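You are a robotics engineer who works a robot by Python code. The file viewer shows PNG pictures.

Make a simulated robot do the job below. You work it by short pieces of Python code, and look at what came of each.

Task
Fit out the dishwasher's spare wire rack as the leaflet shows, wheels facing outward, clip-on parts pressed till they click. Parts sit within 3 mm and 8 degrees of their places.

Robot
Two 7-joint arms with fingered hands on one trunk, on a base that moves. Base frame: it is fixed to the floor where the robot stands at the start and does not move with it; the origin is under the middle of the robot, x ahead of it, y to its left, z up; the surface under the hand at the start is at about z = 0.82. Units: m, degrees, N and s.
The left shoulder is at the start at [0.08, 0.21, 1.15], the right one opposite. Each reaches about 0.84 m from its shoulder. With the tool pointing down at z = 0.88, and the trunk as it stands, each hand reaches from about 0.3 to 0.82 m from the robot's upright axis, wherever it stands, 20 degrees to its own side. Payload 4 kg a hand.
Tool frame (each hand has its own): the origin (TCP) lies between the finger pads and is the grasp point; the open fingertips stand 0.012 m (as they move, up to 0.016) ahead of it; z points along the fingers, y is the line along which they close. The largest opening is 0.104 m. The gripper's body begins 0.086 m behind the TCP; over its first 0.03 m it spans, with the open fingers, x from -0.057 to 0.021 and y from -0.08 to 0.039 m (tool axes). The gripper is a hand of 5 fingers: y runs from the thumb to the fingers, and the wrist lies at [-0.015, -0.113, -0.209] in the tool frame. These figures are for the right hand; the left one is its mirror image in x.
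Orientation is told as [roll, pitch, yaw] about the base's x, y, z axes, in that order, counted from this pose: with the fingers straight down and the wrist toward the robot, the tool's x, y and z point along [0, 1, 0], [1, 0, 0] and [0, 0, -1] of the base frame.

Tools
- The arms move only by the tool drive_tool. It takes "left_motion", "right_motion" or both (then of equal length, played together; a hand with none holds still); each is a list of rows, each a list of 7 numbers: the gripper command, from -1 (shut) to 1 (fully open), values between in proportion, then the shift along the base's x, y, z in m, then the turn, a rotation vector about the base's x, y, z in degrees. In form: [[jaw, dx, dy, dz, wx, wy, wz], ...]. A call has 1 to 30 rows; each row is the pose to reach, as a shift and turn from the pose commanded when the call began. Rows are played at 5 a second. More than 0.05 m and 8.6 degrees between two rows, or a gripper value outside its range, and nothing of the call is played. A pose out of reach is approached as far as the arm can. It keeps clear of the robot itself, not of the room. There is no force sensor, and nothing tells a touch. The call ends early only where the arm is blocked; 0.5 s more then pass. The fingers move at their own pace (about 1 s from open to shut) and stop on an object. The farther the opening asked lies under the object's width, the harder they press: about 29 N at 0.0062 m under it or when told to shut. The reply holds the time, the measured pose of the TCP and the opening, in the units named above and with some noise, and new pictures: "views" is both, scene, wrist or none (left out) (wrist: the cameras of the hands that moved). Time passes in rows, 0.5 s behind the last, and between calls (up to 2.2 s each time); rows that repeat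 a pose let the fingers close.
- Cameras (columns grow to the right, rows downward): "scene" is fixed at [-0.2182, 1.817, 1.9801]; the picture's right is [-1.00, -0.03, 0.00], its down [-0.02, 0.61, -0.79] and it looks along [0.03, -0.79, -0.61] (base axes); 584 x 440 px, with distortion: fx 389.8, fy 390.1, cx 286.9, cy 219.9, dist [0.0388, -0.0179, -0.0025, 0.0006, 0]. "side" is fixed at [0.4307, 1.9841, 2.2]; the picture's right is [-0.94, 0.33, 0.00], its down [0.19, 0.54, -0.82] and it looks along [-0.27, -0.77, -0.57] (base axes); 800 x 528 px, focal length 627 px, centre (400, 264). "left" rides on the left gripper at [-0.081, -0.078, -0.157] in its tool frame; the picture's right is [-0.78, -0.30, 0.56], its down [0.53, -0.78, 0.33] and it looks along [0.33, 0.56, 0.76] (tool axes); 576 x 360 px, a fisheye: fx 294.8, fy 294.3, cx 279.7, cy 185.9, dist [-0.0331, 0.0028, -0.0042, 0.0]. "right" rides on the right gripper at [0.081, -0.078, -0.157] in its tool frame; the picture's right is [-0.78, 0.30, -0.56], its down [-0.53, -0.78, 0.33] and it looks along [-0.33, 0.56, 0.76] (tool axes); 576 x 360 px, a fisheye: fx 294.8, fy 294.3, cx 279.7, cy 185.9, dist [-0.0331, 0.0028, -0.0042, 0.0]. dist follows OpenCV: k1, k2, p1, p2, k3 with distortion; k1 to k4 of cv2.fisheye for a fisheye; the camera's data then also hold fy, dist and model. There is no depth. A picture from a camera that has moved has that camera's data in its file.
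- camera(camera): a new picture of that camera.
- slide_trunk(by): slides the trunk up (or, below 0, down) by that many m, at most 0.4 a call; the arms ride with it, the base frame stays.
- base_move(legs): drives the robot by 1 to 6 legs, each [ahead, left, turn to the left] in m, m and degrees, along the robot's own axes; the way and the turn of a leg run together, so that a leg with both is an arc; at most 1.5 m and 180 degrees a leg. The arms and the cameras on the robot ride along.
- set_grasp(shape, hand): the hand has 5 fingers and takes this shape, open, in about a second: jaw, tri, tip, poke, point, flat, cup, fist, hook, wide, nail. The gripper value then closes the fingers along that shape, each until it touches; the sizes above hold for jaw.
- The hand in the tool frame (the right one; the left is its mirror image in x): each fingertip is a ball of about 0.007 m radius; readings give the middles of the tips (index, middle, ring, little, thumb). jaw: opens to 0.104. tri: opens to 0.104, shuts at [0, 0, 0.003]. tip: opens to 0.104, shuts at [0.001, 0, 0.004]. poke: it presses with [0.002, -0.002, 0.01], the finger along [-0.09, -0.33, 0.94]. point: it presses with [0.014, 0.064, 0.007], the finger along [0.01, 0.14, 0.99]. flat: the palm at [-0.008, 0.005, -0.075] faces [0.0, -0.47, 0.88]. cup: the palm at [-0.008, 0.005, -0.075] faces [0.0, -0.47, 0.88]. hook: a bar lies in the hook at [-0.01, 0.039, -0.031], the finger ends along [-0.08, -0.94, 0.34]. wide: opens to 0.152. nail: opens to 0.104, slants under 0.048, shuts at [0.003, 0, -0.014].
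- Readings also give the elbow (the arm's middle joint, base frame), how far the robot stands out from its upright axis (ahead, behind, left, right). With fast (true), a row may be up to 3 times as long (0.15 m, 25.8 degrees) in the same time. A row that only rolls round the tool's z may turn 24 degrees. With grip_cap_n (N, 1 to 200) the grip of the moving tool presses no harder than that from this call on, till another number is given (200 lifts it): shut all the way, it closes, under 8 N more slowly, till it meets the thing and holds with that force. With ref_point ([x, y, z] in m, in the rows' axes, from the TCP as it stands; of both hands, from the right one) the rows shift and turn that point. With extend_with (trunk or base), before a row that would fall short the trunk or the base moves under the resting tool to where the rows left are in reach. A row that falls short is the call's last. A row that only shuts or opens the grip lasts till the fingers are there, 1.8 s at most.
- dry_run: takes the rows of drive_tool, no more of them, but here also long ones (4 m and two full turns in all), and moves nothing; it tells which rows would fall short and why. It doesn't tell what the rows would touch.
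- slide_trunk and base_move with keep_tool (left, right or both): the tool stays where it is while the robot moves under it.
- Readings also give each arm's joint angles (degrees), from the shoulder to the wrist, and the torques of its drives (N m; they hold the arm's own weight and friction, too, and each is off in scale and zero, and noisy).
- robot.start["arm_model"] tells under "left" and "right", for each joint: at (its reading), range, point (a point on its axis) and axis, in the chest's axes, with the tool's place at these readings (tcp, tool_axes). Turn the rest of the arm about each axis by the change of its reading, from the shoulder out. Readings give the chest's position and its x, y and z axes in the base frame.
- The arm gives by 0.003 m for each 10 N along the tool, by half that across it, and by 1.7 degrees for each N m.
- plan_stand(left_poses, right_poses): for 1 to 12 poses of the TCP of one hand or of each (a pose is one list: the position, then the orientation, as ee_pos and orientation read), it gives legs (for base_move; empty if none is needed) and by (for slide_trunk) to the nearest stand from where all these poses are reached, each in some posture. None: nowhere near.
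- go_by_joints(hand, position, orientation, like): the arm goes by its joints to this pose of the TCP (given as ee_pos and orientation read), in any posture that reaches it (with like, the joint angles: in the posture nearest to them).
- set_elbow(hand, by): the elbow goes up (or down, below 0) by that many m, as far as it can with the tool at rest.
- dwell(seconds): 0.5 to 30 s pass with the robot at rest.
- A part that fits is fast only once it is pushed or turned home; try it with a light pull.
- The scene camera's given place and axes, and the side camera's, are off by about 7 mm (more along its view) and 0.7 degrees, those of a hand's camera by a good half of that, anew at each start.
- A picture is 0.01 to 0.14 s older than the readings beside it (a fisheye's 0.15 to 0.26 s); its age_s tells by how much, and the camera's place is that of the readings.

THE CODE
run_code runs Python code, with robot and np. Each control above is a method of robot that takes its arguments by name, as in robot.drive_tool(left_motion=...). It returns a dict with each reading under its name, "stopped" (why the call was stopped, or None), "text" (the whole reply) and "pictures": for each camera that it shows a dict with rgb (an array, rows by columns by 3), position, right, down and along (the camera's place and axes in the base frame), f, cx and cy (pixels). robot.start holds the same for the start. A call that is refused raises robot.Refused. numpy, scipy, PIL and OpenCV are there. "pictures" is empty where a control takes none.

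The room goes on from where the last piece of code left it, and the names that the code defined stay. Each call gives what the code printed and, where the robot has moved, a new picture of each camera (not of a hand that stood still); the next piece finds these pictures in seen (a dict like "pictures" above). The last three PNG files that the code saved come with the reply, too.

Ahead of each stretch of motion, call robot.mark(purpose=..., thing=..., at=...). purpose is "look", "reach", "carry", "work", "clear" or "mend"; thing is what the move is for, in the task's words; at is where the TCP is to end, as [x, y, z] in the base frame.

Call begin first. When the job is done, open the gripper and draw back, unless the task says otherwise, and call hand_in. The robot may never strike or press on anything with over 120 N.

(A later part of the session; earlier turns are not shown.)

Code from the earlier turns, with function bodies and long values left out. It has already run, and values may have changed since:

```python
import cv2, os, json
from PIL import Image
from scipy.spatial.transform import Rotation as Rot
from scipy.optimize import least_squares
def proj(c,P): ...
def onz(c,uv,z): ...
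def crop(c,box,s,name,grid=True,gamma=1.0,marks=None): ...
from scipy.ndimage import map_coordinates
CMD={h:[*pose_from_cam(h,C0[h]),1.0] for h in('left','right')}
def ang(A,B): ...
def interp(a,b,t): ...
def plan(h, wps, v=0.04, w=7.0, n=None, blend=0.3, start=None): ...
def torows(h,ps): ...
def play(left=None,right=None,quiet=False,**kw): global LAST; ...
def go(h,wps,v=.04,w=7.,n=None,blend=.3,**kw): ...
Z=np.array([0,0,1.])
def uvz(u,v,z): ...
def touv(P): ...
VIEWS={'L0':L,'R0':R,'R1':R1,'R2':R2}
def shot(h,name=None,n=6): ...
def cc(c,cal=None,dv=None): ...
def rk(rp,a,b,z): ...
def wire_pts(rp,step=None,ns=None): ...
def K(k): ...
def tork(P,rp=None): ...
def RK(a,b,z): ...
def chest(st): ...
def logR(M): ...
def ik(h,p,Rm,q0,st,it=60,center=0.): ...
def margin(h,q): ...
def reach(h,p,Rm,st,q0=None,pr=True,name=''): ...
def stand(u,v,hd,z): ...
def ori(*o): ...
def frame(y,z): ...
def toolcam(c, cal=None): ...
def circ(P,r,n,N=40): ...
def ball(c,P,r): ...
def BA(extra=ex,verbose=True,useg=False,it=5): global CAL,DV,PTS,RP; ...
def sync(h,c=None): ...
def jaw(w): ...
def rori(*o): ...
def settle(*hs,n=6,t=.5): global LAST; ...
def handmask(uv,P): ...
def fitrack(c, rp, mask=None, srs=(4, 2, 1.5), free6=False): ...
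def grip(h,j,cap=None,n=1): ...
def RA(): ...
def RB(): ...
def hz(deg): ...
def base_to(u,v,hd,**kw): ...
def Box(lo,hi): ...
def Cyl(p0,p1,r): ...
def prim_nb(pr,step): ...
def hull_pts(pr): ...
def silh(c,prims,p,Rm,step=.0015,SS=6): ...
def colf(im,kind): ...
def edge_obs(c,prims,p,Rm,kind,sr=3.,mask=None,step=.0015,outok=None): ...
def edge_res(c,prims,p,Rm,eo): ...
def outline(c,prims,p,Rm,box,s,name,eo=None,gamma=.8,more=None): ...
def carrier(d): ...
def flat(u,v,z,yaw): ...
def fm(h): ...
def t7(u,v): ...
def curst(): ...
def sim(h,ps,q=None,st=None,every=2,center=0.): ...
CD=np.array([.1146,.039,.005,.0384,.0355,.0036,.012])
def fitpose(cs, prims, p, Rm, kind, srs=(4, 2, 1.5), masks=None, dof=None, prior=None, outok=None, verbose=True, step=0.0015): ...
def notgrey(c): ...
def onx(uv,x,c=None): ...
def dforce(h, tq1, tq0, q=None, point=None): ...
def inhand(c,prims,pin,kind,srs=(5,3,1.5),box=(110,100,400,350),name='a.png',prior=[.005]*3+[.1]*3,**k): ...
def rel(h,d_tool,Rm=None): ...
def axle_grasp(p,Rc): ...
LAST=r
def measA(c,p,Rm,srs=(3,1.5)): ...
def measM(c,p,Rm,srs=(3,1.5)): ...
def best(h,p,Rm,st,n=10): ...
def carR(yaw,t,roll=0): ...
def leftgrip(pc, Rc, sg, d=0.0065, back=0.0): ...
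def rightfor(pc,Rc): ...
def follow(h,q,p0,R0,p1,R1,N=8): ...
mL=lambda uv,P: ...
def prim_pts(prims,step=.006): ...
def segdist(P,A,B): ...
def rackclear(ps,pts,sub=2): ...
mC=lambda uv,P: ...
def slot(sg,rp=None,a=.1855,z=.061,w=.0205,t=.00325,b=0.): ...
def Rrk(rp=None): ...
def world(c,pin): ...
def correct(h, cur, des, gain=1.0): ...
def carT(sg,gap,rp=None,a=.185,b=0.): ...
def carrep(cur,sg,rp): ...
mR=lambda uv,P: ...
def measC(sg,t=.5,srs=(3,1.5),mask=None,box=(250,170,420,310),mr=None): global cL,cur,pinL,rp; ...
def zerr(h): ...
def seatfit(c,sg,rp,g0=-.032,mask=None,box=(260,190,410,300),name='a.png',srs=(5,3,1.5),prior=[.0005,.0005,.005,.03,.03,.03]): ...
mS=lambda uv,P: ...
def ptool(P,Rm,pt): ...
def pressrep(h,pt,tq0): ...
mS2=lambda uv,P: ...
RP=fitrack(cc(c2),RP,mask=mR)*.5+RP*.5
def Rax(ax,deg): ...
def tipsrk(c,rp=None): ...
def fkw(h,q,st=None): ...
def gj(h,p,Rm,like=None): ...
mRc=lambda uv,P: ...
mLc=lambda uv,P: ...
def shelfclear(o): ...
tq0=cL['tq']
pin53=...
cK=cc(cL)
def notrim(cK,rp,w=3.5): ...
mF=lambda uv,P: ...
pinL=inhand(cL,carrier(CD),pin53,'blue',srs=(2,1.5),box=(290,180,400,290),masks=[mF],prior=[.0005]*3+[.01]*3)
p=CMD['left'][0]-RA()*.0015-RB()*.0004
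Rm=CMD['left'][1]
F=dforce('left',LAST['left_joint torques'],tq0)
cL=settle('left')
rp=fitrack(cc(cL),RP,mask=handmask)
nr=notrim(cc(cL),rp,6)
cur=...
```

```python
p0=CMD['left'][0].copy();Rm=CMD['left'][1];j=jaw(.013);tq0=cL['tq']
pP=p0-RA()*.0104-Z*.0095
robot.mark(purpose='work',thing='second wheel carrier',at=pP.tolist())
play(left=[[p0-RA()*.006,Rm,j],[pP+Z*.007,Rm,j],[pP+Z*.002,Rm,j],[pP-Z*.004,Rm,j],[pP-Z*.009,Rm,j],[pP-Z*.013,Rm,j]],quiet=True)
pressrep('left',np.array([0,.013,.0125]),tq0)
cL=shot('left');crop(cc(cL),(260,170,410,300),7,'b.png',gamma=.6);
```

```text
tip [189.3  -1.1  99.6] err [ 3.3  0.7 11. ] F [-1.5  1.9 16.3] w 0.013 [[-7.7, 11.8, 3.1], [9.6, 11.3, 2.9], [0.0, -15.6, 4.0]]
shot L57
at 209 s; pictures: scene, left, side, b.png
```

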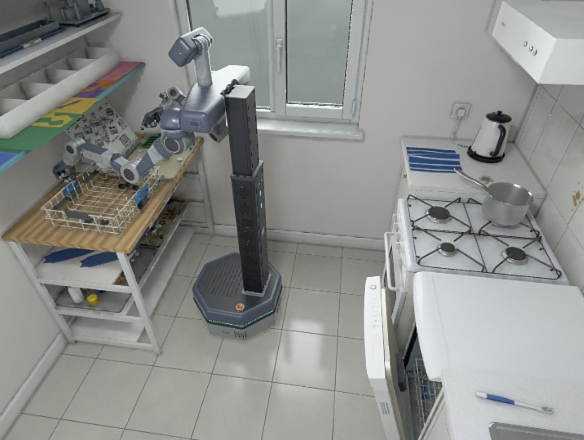

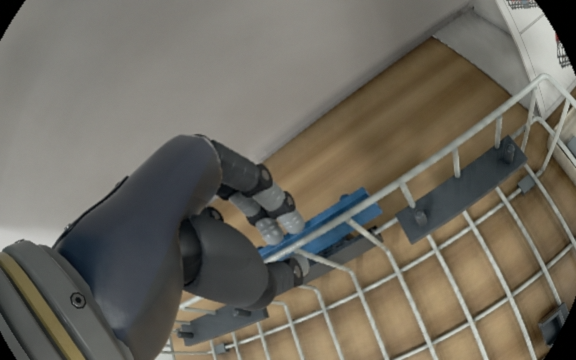

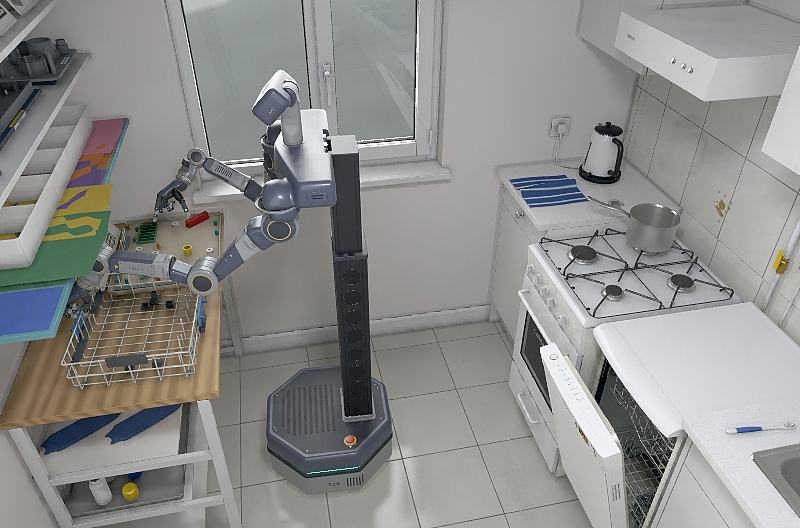

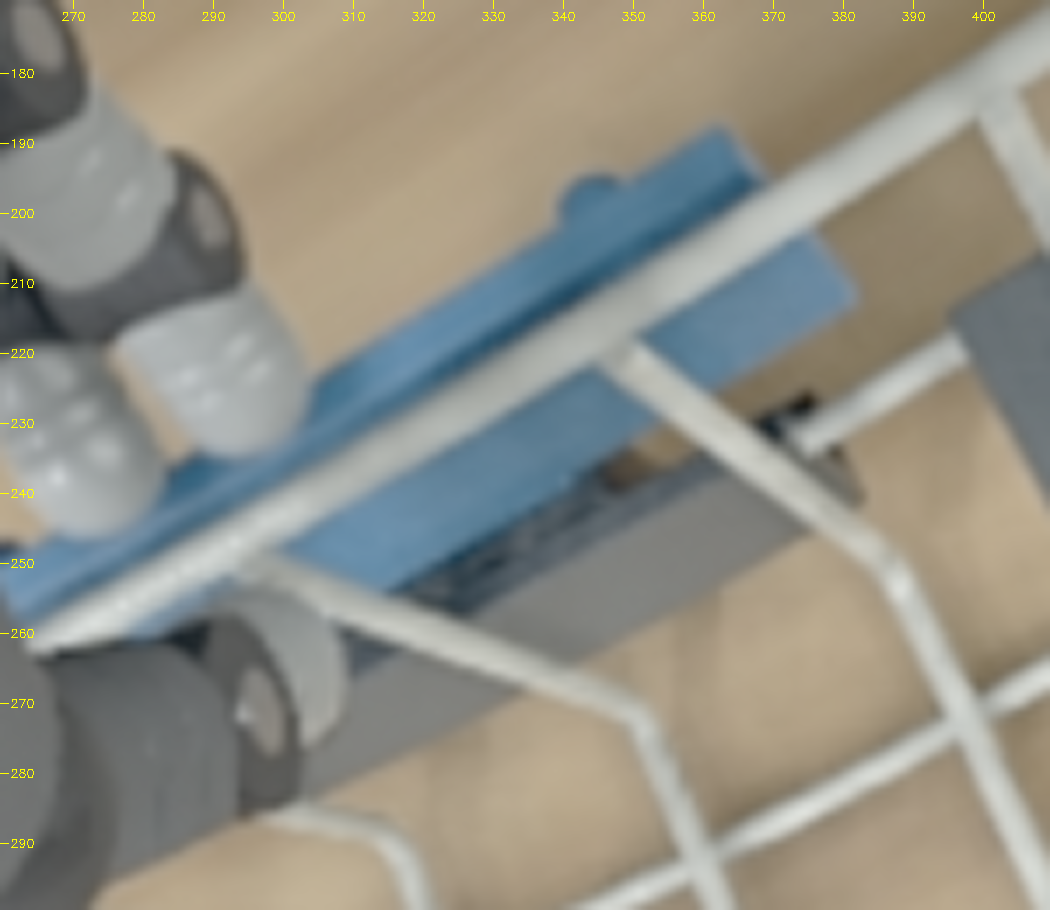

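```python
pG=p0-RA()*.005+RB()*.015-Z*.021
robot.mark(purpose='reach',thing='rack',at=pG.tolist())
go('left',[(pP+Z*.008,Rm,j),(pG+Z*.029,Rm,jaw(.028)),(pG,Rm,jaw(.028))],v=.014)
cL=settle('left');print(tipsrk(cL));crop(cc(cL),(240,170,410,310),6,'b.png',gamma=.6)
st=curst();qR=np.array(LAST['right_joint angles'])
def chain(h,q,poses,N=6,center=.1):
    mm=99
    for a,b in zip(poses[:-1],poses[1:]):
        for s in np.linspace(0,1,N+1)[1:]:
            p,Rm_,_=interp([*a,0],[*b,0],s);q,e,P=ik(h,p,Rm_,q,st,25,center=center);mm=min(mm,margin(h,q) if e<.002 else -e*1e3)
    return mm,q,P
for b in(-.04,.04):
  for yaw in(45,90):
    for ph in(-45,-20,0,20,45,90,135,180):
        R1=ori(0,0,yaw);p1=uvz(.471,-.108,.837);R2=hz(ph);p2=RK(-.2,b,.081)
        mm,q,P=chain('right',qR,[CMD['right'][:2],(p1,R1),(p1+Z*.1,R1),(p2-RA()*.02,R2),(p2,R2)])
        if mm>0: print(b,yaw,ph,'rot %.0f'%ang(R1,R2),'min m %.0f end m %.0f'%(mm,margin('right',q)),q.round(0),touv(P[3]).round(2),touv(P[5]).round(2))
```

```text
left t 211.4 pos [0.8715, 0.2578, 0.9302] [-1.0, -0.9, -10.3] err mm [-0.8  2.4 -0.7] deg [-0.4 -0.1 -0.1] w 0.0271 q [-2.2, 56.8, -5.7, 39.0, 0.8, -57.9, 7.9]
shot L58
  left act-cmd [ 0.7  3.2 -1.1] [-0.22 -0.16 -0.03] read-cmd [-0.7  2.4 -0.6] w 0.0271 tips [[-9.2, 20.5, 3.6], [8.5, 22.3, 4.1], [-0.1, -22.0, 3.5]]
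[[198.9, 6.9, 97.9], [200.8, 24.5, 97.2], [156.4, 16.3, 97.2]]
-0.04 45 -45 rot 177 min m 4 end m 6 [ -47.   68. -124.   64.   51. -109.  -77.] [0.38 0.22 1.17] [0.26 0.42 0.98]
-0.04 45 -20 rot 160 min m 3 end m 14 [ -46.   18.  -44.   79.  -42. -101. -109.] [0.23 0.09 0.98] [0.25 0.39 1.01]
-0.04 45 0 rot 146 min m 16 end m 37 [  40.  -29.  -93.   88.  -74.  -60. -116.] [0.04 0.13 1.01] [0.25 0.35 1.02]
-0.04 45 20 rot 133 min m 16 end m 49 [  24.  -17.  -84.   95.  -60.  -56. -100.] [0.07 0.07 0.98] [0.25 0.31 1.02]
-0.04 45 45 rot 118 min m 16 end m 42 [  8. -24. -59.  99. -59. -29. -84.] [0.03 0.06 1.  ] [0.25 0.26 1.  ]
-0.04 45 90 rot 97 min m 16 end m 42 [  -6.  -24.  -38.   90.    9.   20. -113.] [0.02 0.03 1.  ] [0.24 0.22 0.92]
-0.04 90 -45 rot 146 min m 6 end m 6 [ -47.   68. -124.   64.   51. -109.  -77.] [0.38 0.22 1.17] [0.26 0.42 0.98]
-0.04 90 -20 rot 130 min m 11 end m 12 [ -36.   68. -120.   79.   38. -103.  -58.] [0.4  0.18 1.17] [0.25 0.39 1.01]
-0.04 90 0 rot 118 min m 10 end m 12 [ -17.   43. -101.   88.   -6. -103.  -69.] [0.36 0.07 1.06] [0.25 0.35 1.02]
-0.04 90 20 rot 107 min m 22 end m 43 [  6.   4. -85.  95. -47. -72. -86.] [0.17 0.02 0.97] [0.25 0.31 1.02]
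-0.04 90 45 rot 97 min m 13 end m 27 [  21.   27. -120.   99.  -42.  -70.  -42.] [ 0.28 -0.04  1.01] [0.25 0.26 1.  ]
0.04 45 -45 rot 177 min m 6 end m 8 [ -60.   62. -105.   39.   37. -107.  -93.] [0.32 0.25 1.13] [0.26 0.5  0.98]
0.04 45 -20 rot 160 min m 3 end m 10 [ -47.   53.  -89.   58.   11. -105.  -81.] [0.35 0.19 1.09] [0.26 0.47 1.01]
0.04 45 0 rot 146 min m 16 end m 24 [  58.  -42. -102.   71.  -90.  -56. -109.] [0.05 0.21 1.04] [0.26 0.43 1.02]
0.04 45 20 rot 133 min m 16 end m 30 [  50.  -36.  -98.   80.  -79.  -46. -100.] [0.04 0.18 1.03] [0.25 0.39 1.02]
0.04 45 45 rot 118 min m 16 end m 38 [ 39. -28. -89.  86. -72. -30. -78.] [0.04 0.13 1.01] [0.25 0.34 1.  ]
0.04 45 90 rot 97 min m 16 end m 36 [  32.  -30.  -69.   79.  -11.   21. -107.] [0.02 0.12 1.01] [0.25 0.3  0.92]
0.04 90 -45 rot 146 min m 8 end m 8 [ -60.   62. -106.   39.   38. -107.  -93.] [0.32 0.25 1.13] [0.26 0.5  0.98]
0.04 90 -20 rot 130 min m 14 end m 14 [ -48.   64. -107.   58.   33. -101.  -70.] [0.37 0.22 1.14] [0.26 0.47 1.01]
0.04 90 0 rot 118 min m 17 end m 17 [-38.  56. -99.  71.  12. -98. -61.] [0.38 0.16 1.11] [0.26 0.43 1.02]
0.04 90 20 rot 107 min m 22 end m 30 [-32.  28. -70.  80. -29. -85. -69.] [0.29 0.09 1.  ] [0.25 0.39 1.02]
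0.04 90 45 rot 97 min m 22 end m 53 [-22.  13. -66.  86. -49. -62. -54.] [0.22 0.04 0.98] [0.25 0.34 1.  ]
0.04 90 90 rot 90 min m 2 end m 43 [  12.   13. -104.   79.  -88.  -52.   18.] [0.22 0.   0.98] [0.25 0.3  0.92]
at 213 s; pictures: scene, left, side, b.png
```

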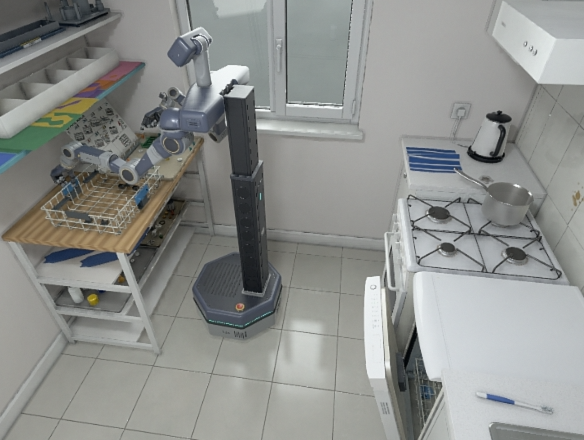

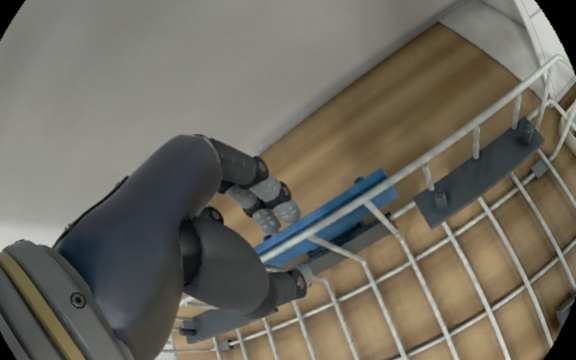

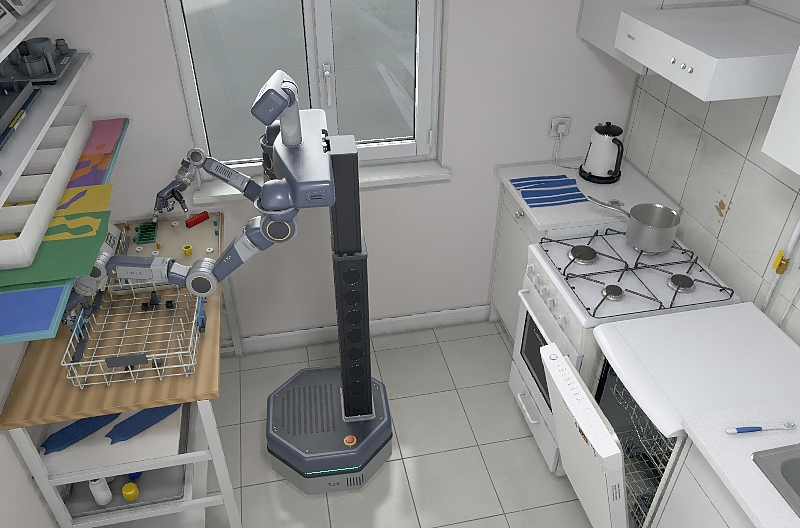

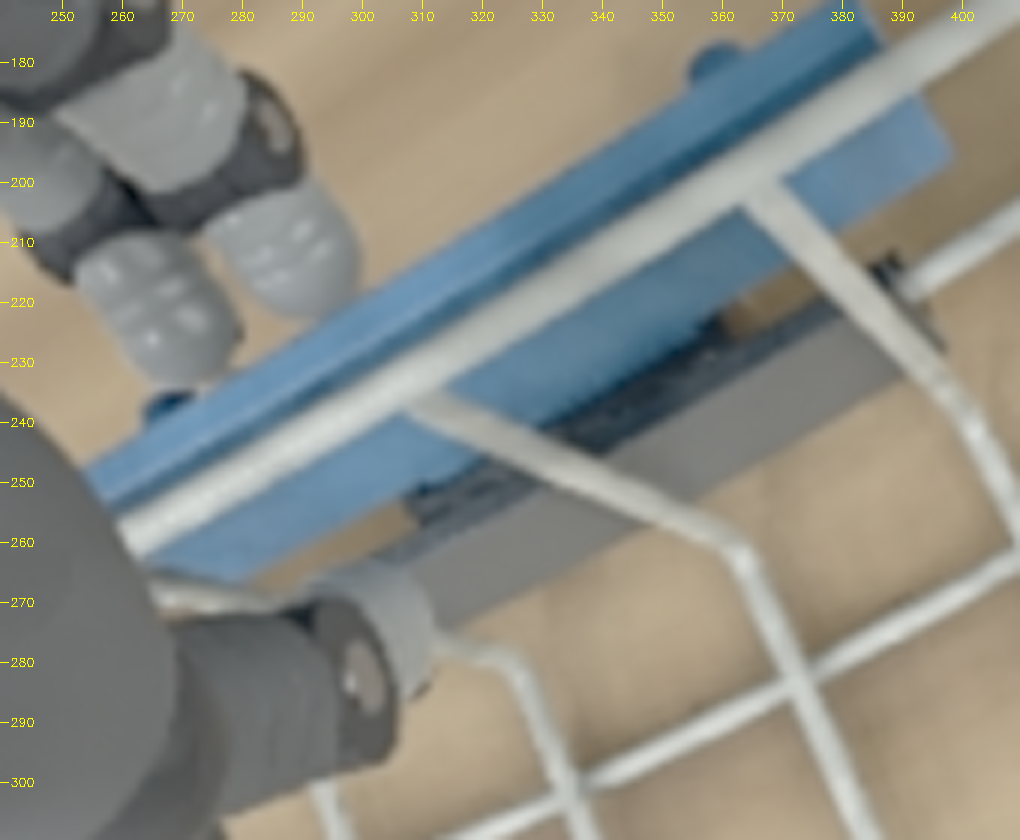

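```python
p=CMD['left'][0]+RA()*.0016-Z*.003
play(left=[[p,CMD['left'][1],jaw(.026)],[p,CMD['left'][1],-1]],grip_cap_n=20)
def shape(h,s):
    r=robot.set_grasp(shape=s,hand=h);CMD[h][2]=1;global LAST;LAST=r;return r
WH=[uvz(.471,-.108,.8355),uvz(.674,-.133,.8355),uvz(.736,-.176,.8355),uvz(.612,-.338,.8355)]
RW=ori(0,0,85);pH=WH[0]+Z*.045
robot.mark(purpose='reach',thing='first wheel',at=WH[0].tolist())
shape('right','tri')
ps=plan('right',[(pH+Z*.03,RW,jaw(.05)),(pH,RW,jaw(.04),.02)])
r=robot.dry_run(right_motion=torows('right',ps));print(r['text'][:200])
if 'every row' in r['text']:
    play(right=ps,grip_cap_n=200)
    cR,cL=settle('right','left');print(tipsrk(cL))
    crop(cc(cR),(200,160,340,300),8,'a.png',marks=[circ(WH[0],.014,Z),circ(WH[0],.0045,Z),circ(WH[0]-Z*.0115,.014,Z)]);
```

```text
left t 217.3 pos [0.8738, 0.2582, 0.9263] [-0.9, -1.2, -10.4] err mm [-0.1  3.1 -1.6] deg [-0.4 -0.4 -0.2] w 0.0061 q [-2.2, 56.6, -5.7, 38.6, 0.9, -56.8, 7.8]
every row is in reach
right fingertips at the last pose, as now bent (base frame): [[0.459, -0.099, 0.877], [0.477, -0.104, 0.876], [0.48, -0.17, 0.935], [0.49, -0.173, 0.942], [0.445, -0.216, 0.879]]
right t 222.6 pos [0.4585, -0.1573, 0.8807] [0.1, 0.0, 78.6] err mm [1.9 1.  0.2] deg [ 0.   0.1 -0.2] w 0.0401 q [71.4, 42.5, -63.2, 75.6, 74.4, -101.4, -94.7]
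shot R37
  right act-cmd [2.4 1.2 2.1] [ 0.03  0.09 -0.34] read-cmd [1.8 0.9 0.7] w 0.0401 tips [[8.7, 27.8, 4.3], [-9.2, 28.1, 3.0], [0.5, -27.6, 2.8]]
shot L59
  left act-cmd [ 1.7  3.3 -2.3] [-0.27 -0.48 -0.09] read-cmd [ 0.   2.6 -1.7] w 0.0062 tips [[-7.6, 10.4, 2.8], [9.4, 9.8, 4.2], [0.7, -7.7, 2.1]]
[[191.3, 8.8, 94.3], [190.9, 25.8, 92.7], [173.3, 17.3, 94.5]]
at 225 s; pictures: scene, right, left, side, a.png
```

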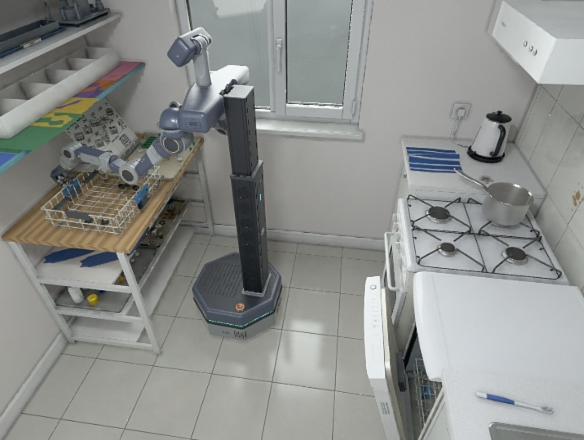

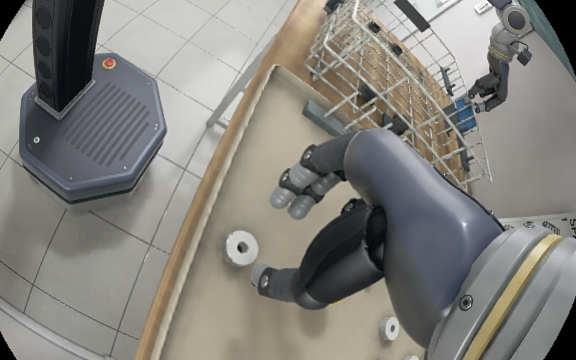

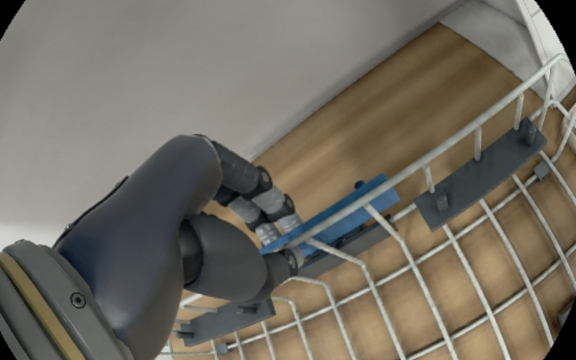

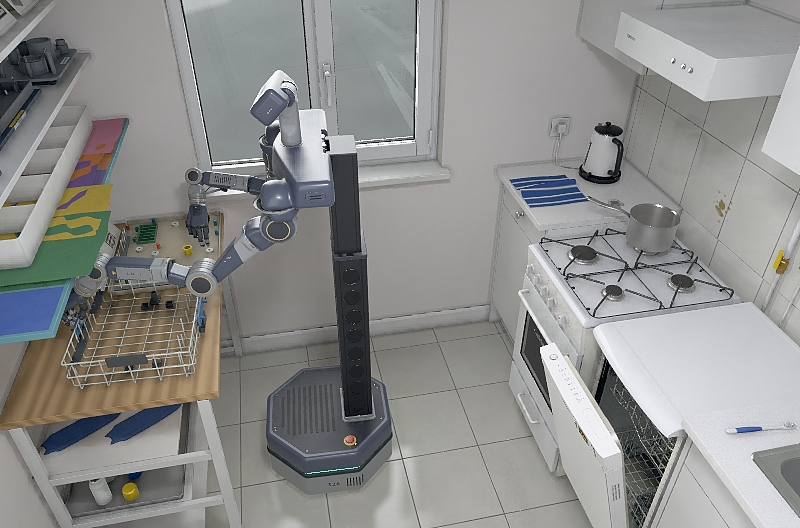

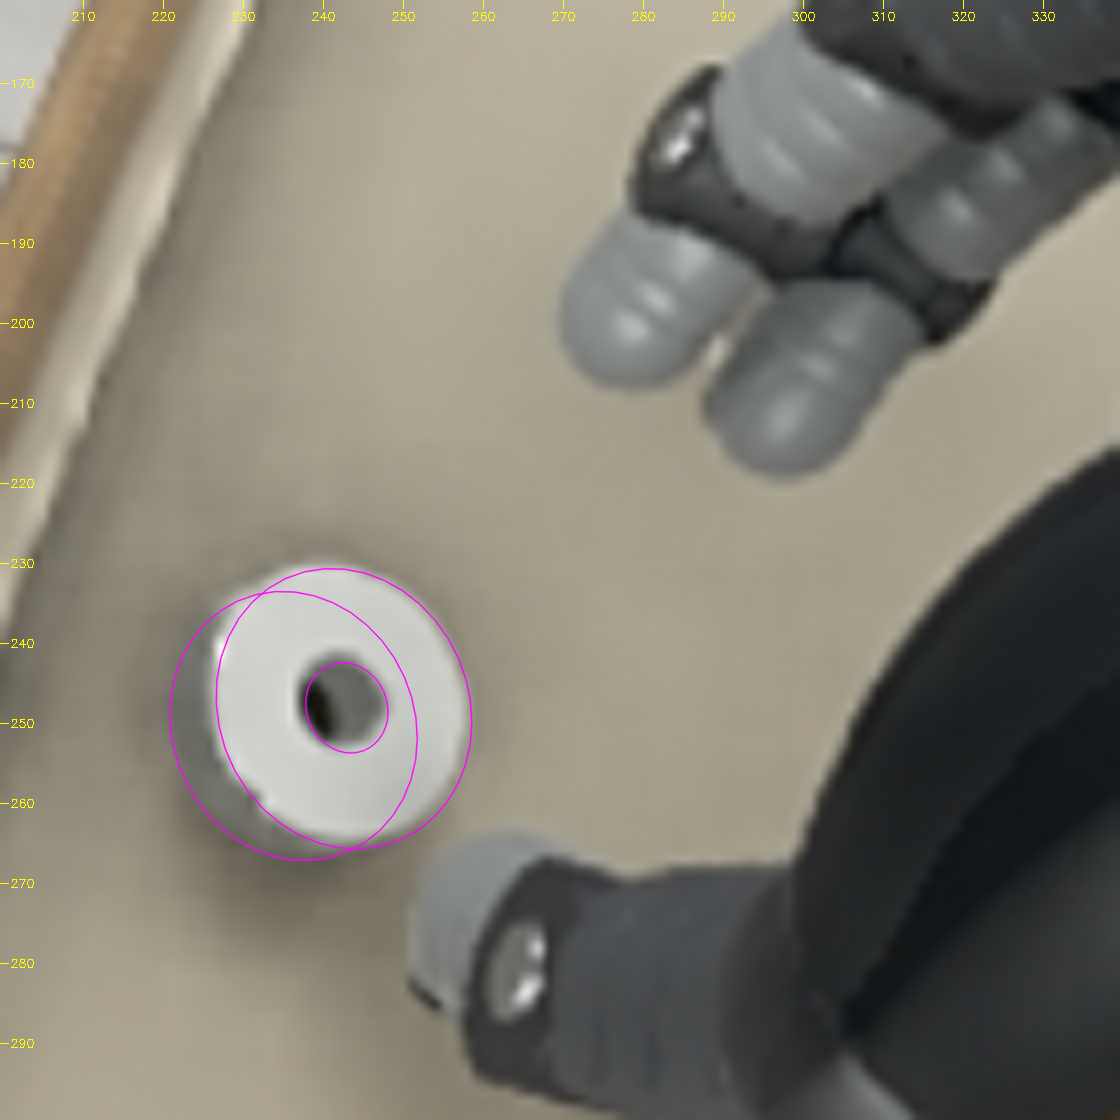

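```python
rp=fitrack(cc(cL),RP,mask=handmask,free6=True);rp58=fitrack(cc('L58'),RP,mask=handmask,free6=True);print(tipsrk(cL,rp),dforce('left',cL['tq'],VIEWS['L58']['tq']).round(1))
crop(cc(cL),(240,170,410,310),7,'b.png',gamma=.6);
```

```text
fitrack n 168 med 0.10 uvz [0.6608 0.3465 0.8282] yaw -9.89 [ 0.01 -0.17]
fitrack n 173 med 0.08 uvz [0.6609 0.3455 0.8287] yaw -9.91 [-0.02 -0.25]
[[191.4, 9.1, 94.9], [191.0, 26.1, 93.2], [173.4, 17.5, 95.1]] [ 4.5 -2.  -2.2]
at 225 s; pictures: b.png
```

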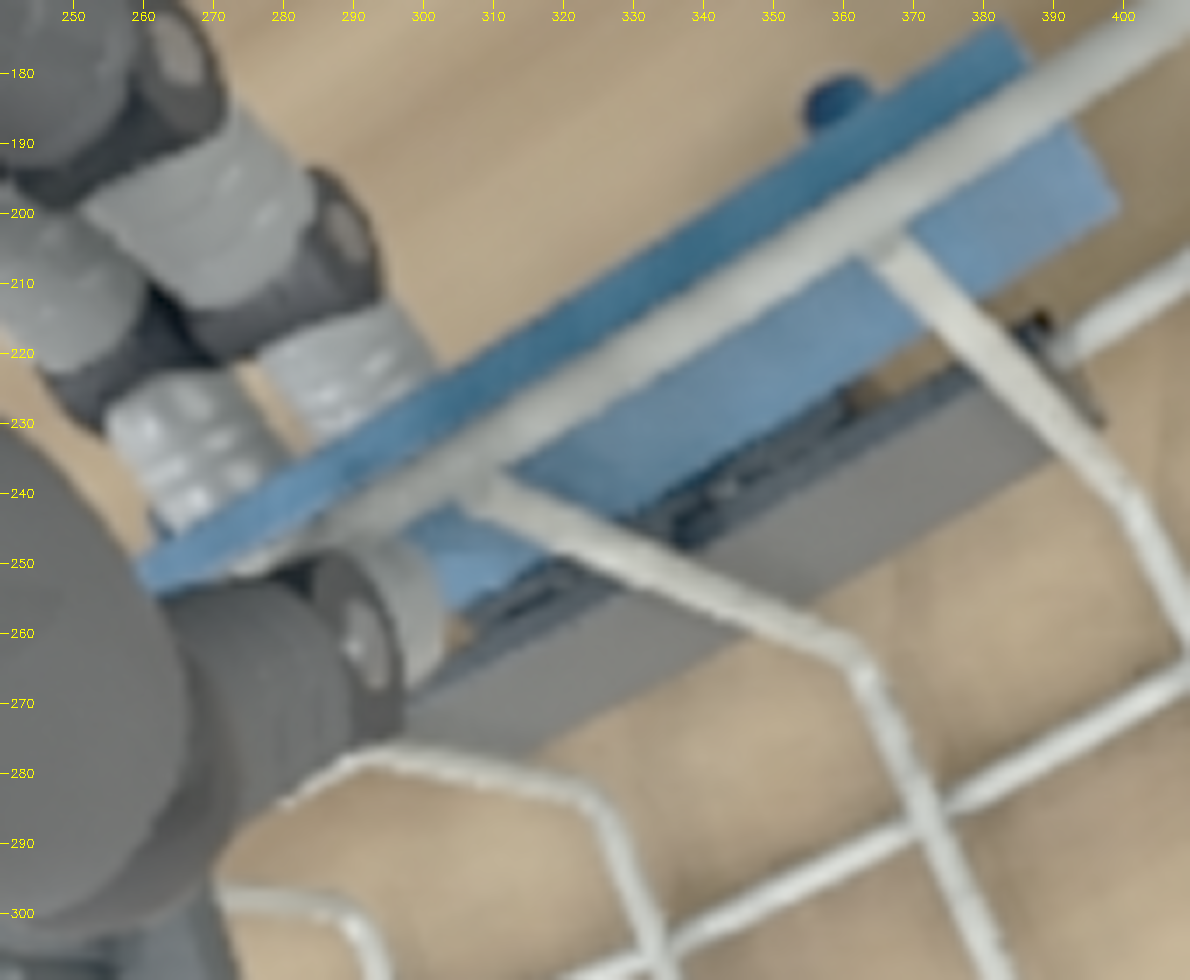

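```python
def lum(c): return c['rgb'].astype(np.float32)@np.array([.3,.4,.3],np.float32)
def basis(n):
    n=np.asarray(n,float)/np.linalg.norm(n);a=np.cross(n,[.31,.52,.8]);a/=np.linalg.norm(a);return a,np.cross(n,a)
def ringobs(c,P,n,r,sign,sr=2.5,N=48,mask=None,im=None,thr=14):
    # edge points near a projected circle; sign=+1: brighter inside, -1: brighter outside, 0: either
    im=lum(c) if im is None else im;a,b=basis(n);t=np.arange(N)*2*np.pi/N;rad=np.cos(t)[:,None]*a+np.sin(t)[:,None]*b
    uv=proj(c,P+r*rad);tg=np.roll(uv,-1,0)-np.roll(uv,1,0);tg/=np.linalg.norm(tg,axis=1,keepdims=True);nr=tg[:,::-1]*[1,-1];nr*=np.sign(((uv-uv.mean(0))*nr).sum(1))[:,None]
    offs=np.arange(-sr-1.5,sr+1.51,.25);X=uv[:,None]+offs[None,:,None]*nr[:,None]
    pr=np.mean([map_coordinates(im,[X[...,1]+s*tg[:,1:2],X[...,0]+s*tg[:,0:1]],order=1,mode='nearest') for s in(-.7,0,.7)],0)
    out=[];ok=np.ones(N,bool) if mask is None else mask(uv)
    for i in np.where(ok)[0]:
        j=np.arange(6,len(offs)-6);g=pr[i,j-4]-pr[i,j+4];g=np.abs(g) if sign==0 else g*sign;m=g.argmax()
        if g[m]<thr:continue
        s=pr[i,j[m]-6:j[m]+7];tt=(s-s[-1])/(s[0]-s[-1]+1e-9);o=offs[j[m]-6]+.25*(np.clip(tt,-.1,1.1).sum()-.5)
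        out.append((*rad[i],*(uv[i]+o*nr[i]),*nr[i]))
    return np.array(out).reshape(-1,7)
def fitrings(cs,P,n,rings,srs=(3,1.5),sp=(.003,.003,.003),sn=1e-4,masks=None,B=None,freer=False,show=None,box=None,name='a.png',ims=None):
    # rings: (offset along n, radius, sign); B: axes of the position prior
    P=np.array(P,float);n=np.array(n,float);a,b=basis(n);B=np.eye(3) if B is None else B;x=np.zeros(5+len(rings))
    def st(x): m=n+a*x[3]+b*x[4];return P+B@x[:3],m/np.linalg.norm(m)
    def res(x,O):
        Q,m=st(x);out=[]
        for (ci,ri),o in O.items():
            if len(o)==0:continue
            rad=o[:,:3]-np.outer(o[:,:3]@m,m);rad/=np.linalg.norm(rad,axis=1,keepdims=True)
            out.append(((proj(cs[ci],Q+m*rings[ri][0]+(rings[ri][1]+x[5+ri])*rad)-o[:,3:5])*o[:,5:7]).sum(1)/.35)
        return np.concatenate(out+[x/np.r_[sp,sn,sn,[.001 if freer else 1e-5]*len(rings)]])
    for sr in srs:
        Q,m=st(x);O={(ci,ri):ringobs(c,Q+m*rg[0],m,rg[1]+x[5+ri],rg[2],sr,mask=masks[ci] if masks else None,im=ims[ci] if ims else None) for ci,c in enumerate(cs) for ri,rg in enumerate(rings)}
        r=least_squares(res,x,args=(O,),loss='cauchy',x_scale=.001);x=r.x
    Q,m=st(x);print('rings n',[len(o) for o in O.values()],'med %.2f'%(np.median(np.abs(r.fun[:-len(x)]))*.35),'d',(x[:3]*1e3).round(1),'tilt',np.degrees(x[3:5]).round(1),'r',[round((rg[1]+d)*1e3,2) for rg,d in zip(rings,x[5:])])
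    if show is not None:
        c=cs[show];u=proj(c,Q).astype(int);box=box or (max(u[0]-45,0),max(u[1]-45,0),u[0]+45,u[1]+45);s=8
        o=crop(c,box,s,name,gamma=.9,marks=[circ(Q+m*rg[0],rg[1]+d,m) for rg,d in zip(rings,x[5:])])
        for (ci,ri),ob in O.items():
            if ci==show:
                for q in (ob[:,3:5]-np.array(box[:2])+.5)*s-.5: cv2.circle(o,(int(round(q[0])),int(round(q[1]))),1,(255,255,0),-1)
        Image.fromarray(o).save(name)
    return Q,m
WR=[(0,.014,1),(0,.0046,-1)]
Q,m=fitrings([cc(cR)],WH[0],Z,WR,sp=(.003,.003,.0002),freer=True,show=0)
tp,tR=cR['pose'];print(((Q-tp)@tR*1e3).round(1))
for k in('R32','R33','R34'):
    fitrings([cc(k)],WH[1],Z,WR,srs=(5,3,1.5),sp=(.003,.003,.0002),freer=True)
Q2,m=fitrings([cc(k) for k in('R32','R33','R34','R4')],WH[1],Z,WR,srs=(5,3,1.5),sp=(.003,.003,.003),freer=True);print(touv(Q2))
```

```text
rings n [48, 48] med 0.10 d [-0.8  0.5 -0. ] tilt [0. 0.] r [np.float64(13.84), np.float64(4.52)]
[ 2.9 -1.4 47.1]
rings n [48, 48] med 0.13 d [-1.8  0.5 -0. ] tilt [-0.  0.] r [np.float64(13.78), np.float64(4.44)]
rings n [48, 48] med 0.11 d [-2.9  0.8 -0. ] tilt [-0. -0.] r [np.float64(13.76), np.float64(4.48)]
rings n [48, 48] med 0.06 d [-1.4  1.  -0. ] tilt [-0. -0.] r [np.float64(13.95), np.float64(4.39)]
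rings n [48, 48, 48, 48, 48, 48, 48, 48] med 0.28 d [ 2.9 -1.3 -7.2] tilt [-0. -0.] r [np.float64(14.32), np.float64(4.64)]
[ 0.6770331  -0.13393072  0.82828554]
at 225 s; pictures: a.png
```

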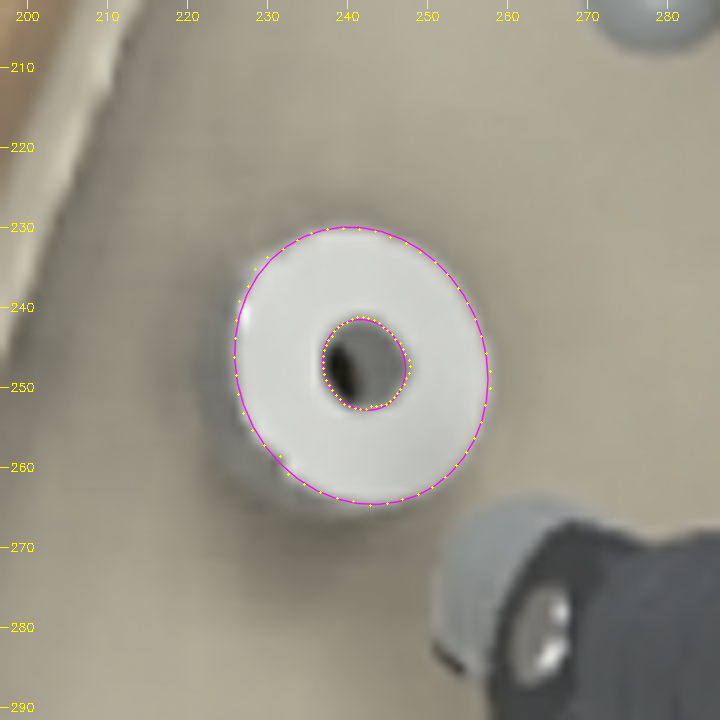

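```python
ims=[]
for k,i in(('R33',1),('R33',2),('R37',0)):
    c=cc(k);P0=WH[i].copy();P0[2]=.834
    Q,m=fitrings([c],P0,Z,[(0,.0139,1),(0,.0045,-1)],srs=(5,3,1.5),sp=(.003,.003,.0001),freer=True);u=proj(c,Q).astype(int)
    box=(u[0]-28,u[1]-24,u[0]+24,u[1]+32)
    a=crop(c,box,10,'x.png',gamma=1.2,marks=[circ(Q-Z*.010,.014,Z)]);b=crop(c,box,10,'x.png',gamma=1.2);ims.append(np.vstack([a,b]))
Image.fromarray(np.hstack(ims)).save('cmp.png')
```

```text
rings n [48, 48] med 0.11 d [-1.7  0.4 -0. ] tilt [-0. -0.] r [np.float64(13.89), np.float64(4.52)]
rings n [48, 48] med 0.09 d [-1.4  0.5 -0. ] tilt [0. 0.] r [np.float64(14.02), np.float64(4.31)]
rings n [48, 48] med 0.09 d [-0.2  0.9  0. ] tilt [0. 0.] r [np.float64(13.94), np.float64(4.55)]
at 225 s; pictures: x.png, cmp.png
```

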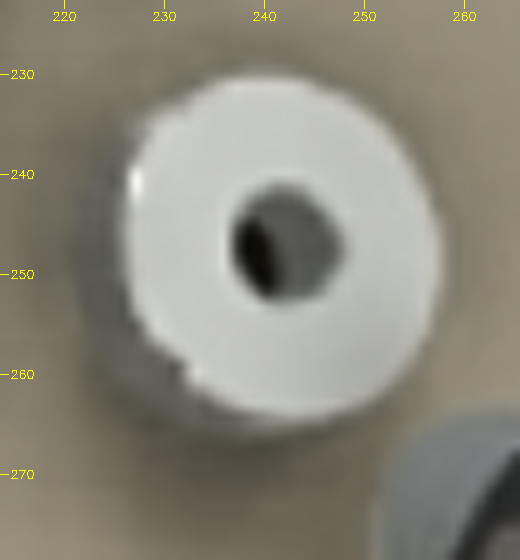

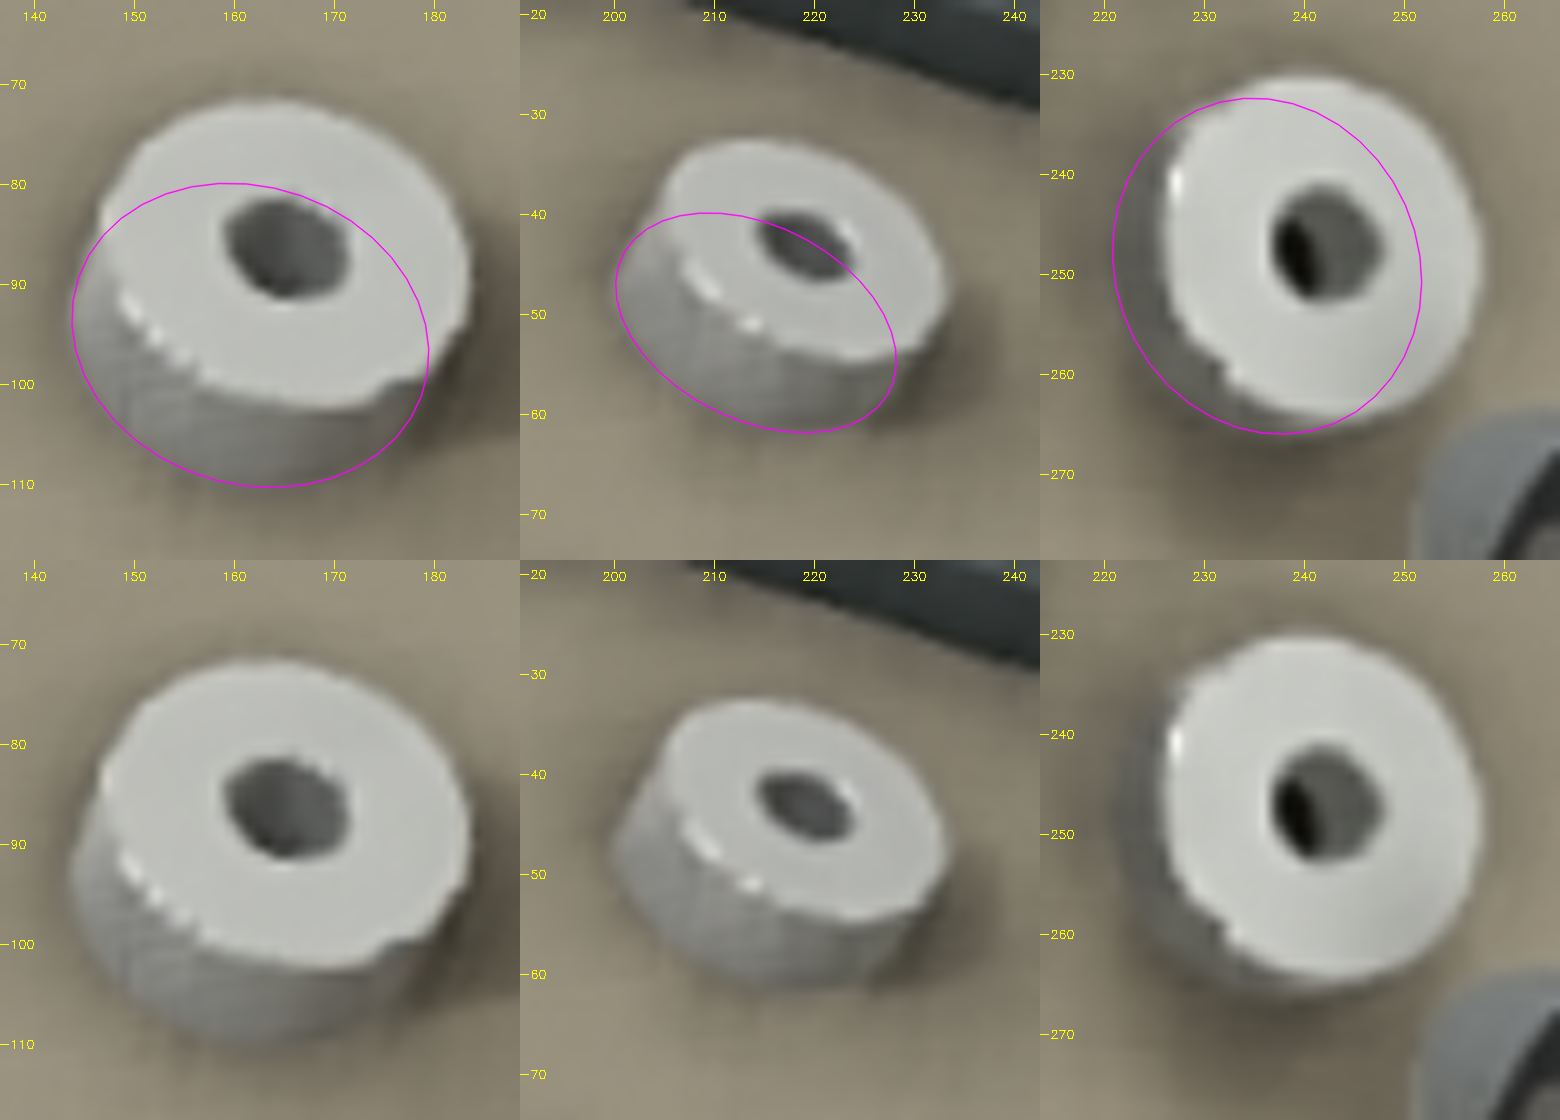

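```python
WR=[(0,.01392,1),(0,.00452,-1)]
def wheel_on_tray(c,P0,z=.834):
    P0=np.array(P0);P0[2]=z;Q,m=fitrings([cc(c)],P0,Z,WR,srs=(5,3,1.5),sp=(.003,.003,.0002));tp,tR=c['pose'];d=(Q-tp)@tR;print('wheel in tool',(d*1e3).round(1));return Q,d
def wheel_in_hand(c,p0=(0,.001,.0025),n0=(0,0,-1),name='a.png',sp=(.002,.002,.001),sn=.05):
    ct=toolcam(c);tips=c['tips'][[0,1,4]]
    def msk(uv):
        ok=np.ones(len(uv),bool)
        for t,rr in zip(tips,(11,11,15)): ok&=np.linalg.norm(uv-proj(ct,t),axis=1)>rr
        return ok
    Q,m=fitrings([ct],p0,n0,WR,srs=(4,2,1.5),sp=sp,sn=sn,masks=[msk],show=0,name=name);print('wheel',(Q*1e3).round(1),m.round(3));return Q,m
Q,d=wheel_on_tray(cR,WH[0]);tq0=cR['tq']
p=rel('right',d-[0,.001,.0015]);Rm=CMD['right'][1]
go('right',[(p+Z*.012,None,jaw(.038)),(p,None,jaw(.037),.005)],v=.016);print(dforce('right',LAST['right_joint torques'],tq0).round(1))
grip('right',-1,12)
cR=settle('right');print(dforce('right',cR['tq'],tq0).round(1));Qw,mw=wheel_in_hand(cR,sn=.005)
```

```text
rings n [48, 48] med 0.07 d [-0.2  0.9  0. ] tilt [0. 0.] r [np.float64(13.92), np.float64(4.52)]
wheel in tool [ 2.4 -0.8 48.6]
right t 228.6 pos [0.4531, -0.1592, 0.836] [0.1, 0.1, 78.5] err mm [-0.8  0.4  2.6] deg [-0.1  0.1 -0.3] w 0.0384 q [71.6, 39.4, -64.6, 70.2, 71.0, -97.3, -100.8]
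[ 1.  -1.1  5.1]
right t 229.4 pos [0.4548, -0.1602, 0.8361] [0.1, 0.4, 78.4] err mm [ 0.9 -0.6  2.7] deg [-0.4  0.2 -0.4] w 0.0283 q [71.5, 39.5, -64.6, 70.2, 70.9, -97.4, -100.7]
shot R38
  right act-cmd [ 1.2 -0.3  2.1] [-0.16  0.   -0.32] read-cmd [ 0.  -0.1  0.9] w 0.0197 tips [[9.3, 14.8, 3.1], [-8.9, 15.8, 4.1], [-0.2, -22.4, 3.0]]
[ 0.4 -1.1  5.5]
rings n [25, 39] med 0.17 d [ 0.1 -2.7 -2. ] tilt [-0. -0.] r [np.float64(13.92), np.float64(4.52)]
wheel [ 0.1 -1.7  0.5] [-0.  0. -1.]
at 231 s; pictures: scene, right, side, a.png
```

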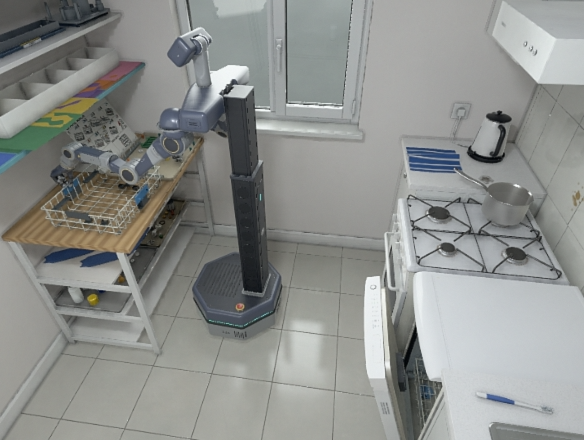

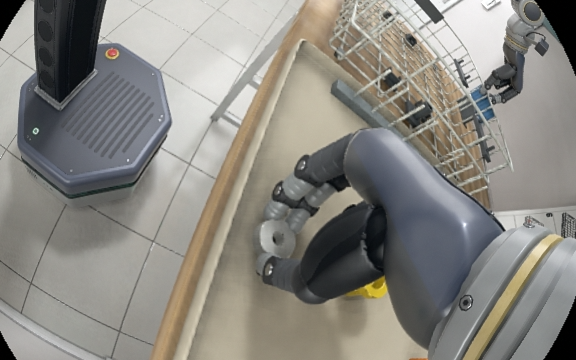

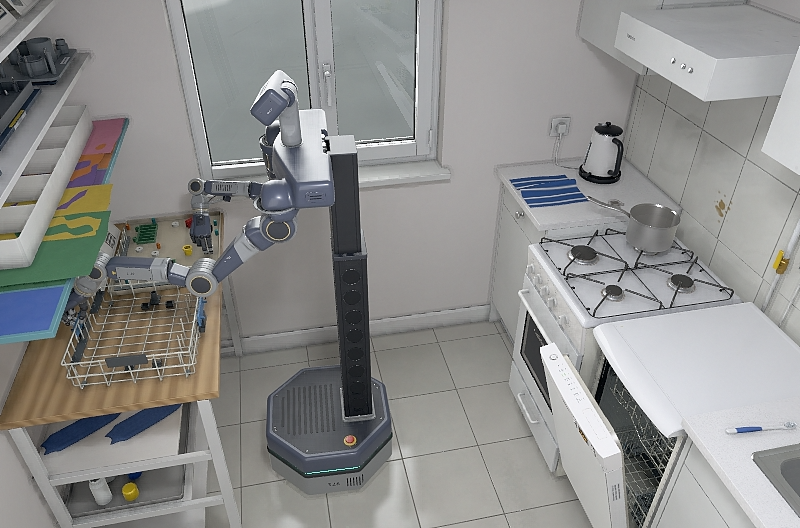

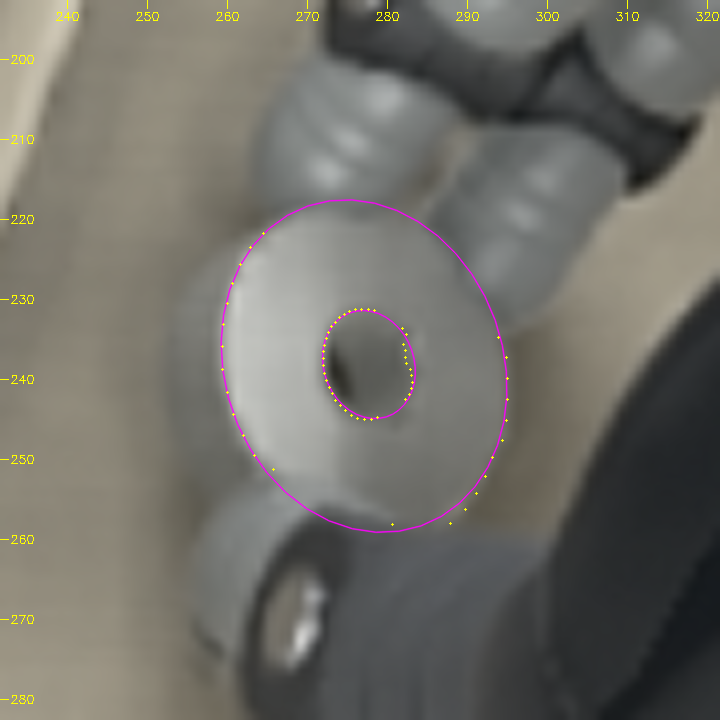

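```python
def axleT(sg,b,gap,rp=None):
    # pose of the wheel's outer face centre when its inner face is `gap` short of the axle's tip
    rp=RP if rp is None else rp;return rk(rp,sg*(.1875+.012+.010+gap),b,.0805)
RH=hz(45);pW=ptool(axleT(-1,-.04,.012),RH,Qw)
robot.mark(purpose='carry',thing='first wheel',at=pW.tolist())
go('right',[(CMD['right'][0]+Z*.03,None,-1)],v=.012)
cR=shot('right');cR['tips']=np.array(LAST['right_fingertips']);Qw,mw=wheel_in_hand(cR,Qw)
def swing(p0,R0,p1,R1,j):
    return [(uvz(.45,-.06,.93),interp([p0,R0,0],[p1,R1,0],.18)[1],j),(uvz(.395,.10,.96),interp([p0,R0,0],[p1,R1,0],.62)[1],j),(p1-RA()*.025,R1,j),(p1,R1,j,.015)]
ps=plan('right',swing(*CMD['right'][:2],pW,RH,-1))
HAND=np.array([[x,y,z] for x in(-.05,0,.02) for y in(-.04,0,.04) for z in(-.04,-.08,-.12)]+[[x,y,.012] for x in(-.014,.014) for y in(-.028,.024)]+[[.081,-.078,-.157]])
o=sim('right',ps,every=3,center=.05);print(len(ps),rackclear(ps,HAND))
r=robot.dry_run(right_motion=torows('right',ps));print(r['text'][:300])
```

```text
right t 232.2 pos [0.4537, -0.1591, 0.8646] [0.2, 0.1, 78.5] err mm [-0.2  0.5  1.2] deg [-0.1  0.2 -0.3] w 0.0184 q [72.3, 41.3, -64.3, 74.2, 73.3, -100.1, -96.9]
shot R39
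rings n [13, 48] med 0.19 d [ 1.1 -0.6 -1.6] tilt [-0.6 -2.3] r [np.float64(13.92), np.float64(4.52)]
wheel [ 1.2 -2.2 -1. ] [ 0.012  0.041 -0.999]
0 [ 0.467 -0.105  0.87 ] [ 76.  45. -72.  76.  79. -96. -96.] err 0.0 m 19 el [ 0.17 -0.16  1.05] wr [ 0.47 -0.22  1.08]
3 [ 0.447 -0.052  0.93 ] [ 91.  52. -91. 106.  81. -82. -90.] err 0.0 m 16 el [ 0.11 -0.19  1.09] wr [ 0.4  -0.14  1.15]
6 [0.422 0.021 0.945] [  94.   69. -117.  129.   64.  -49.  -77.] err 0.0 m 13 el [ 0.09 -0.23  1.17] wr [ 0.32 -0.04  1.15]
9 [0.401 0.099 0.954] [  80.   66. -142.  140.    1.  -50.  -38.] err 0.0 m 5 el [ 0.17 -0.24  1.17] wr [0.25 0.05 1.14]
12 [0.403 0.203 0.936] [  35.   51. -143.  127.  -26.  -83.  -19.] err 0.0 m 4 el [ 0.34 -0.12  1.09] wr [0.22 0.16 1.08]
15 [0.412 0.313 0.911] [  12.   31. -126.  103.  -39.  -83.  -33.] err 0.0 m 21 el [ 0.31 -0.02  1.02] wr [0.2  0.26 1.01]
18 [0.437 0.322 0.908] [  16.   28. -122.  100.  -41.  -76.  -38.] err 0.0 m 25 el [ 0.29 -0.03  1.01] wr [0.22 0.27 1.  ]
19 [205. 189. 169. 150. 128. 109.  97.  88.  77.  64.  59.  59.  59.  59.  59.  58.  48.  38.  34.]
every row is in reach
right fingertips at the last pose, as now bent (base frame): [[0.474, 0.276, 0.891], [0.476, 0.288, 0.903], [0.407, 0.299, 0.929], [0.404, 0.306, 0.939], [0.47, 0.258, 0.922]]
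at 234 s; pictures: scene, right, side, a.png
```

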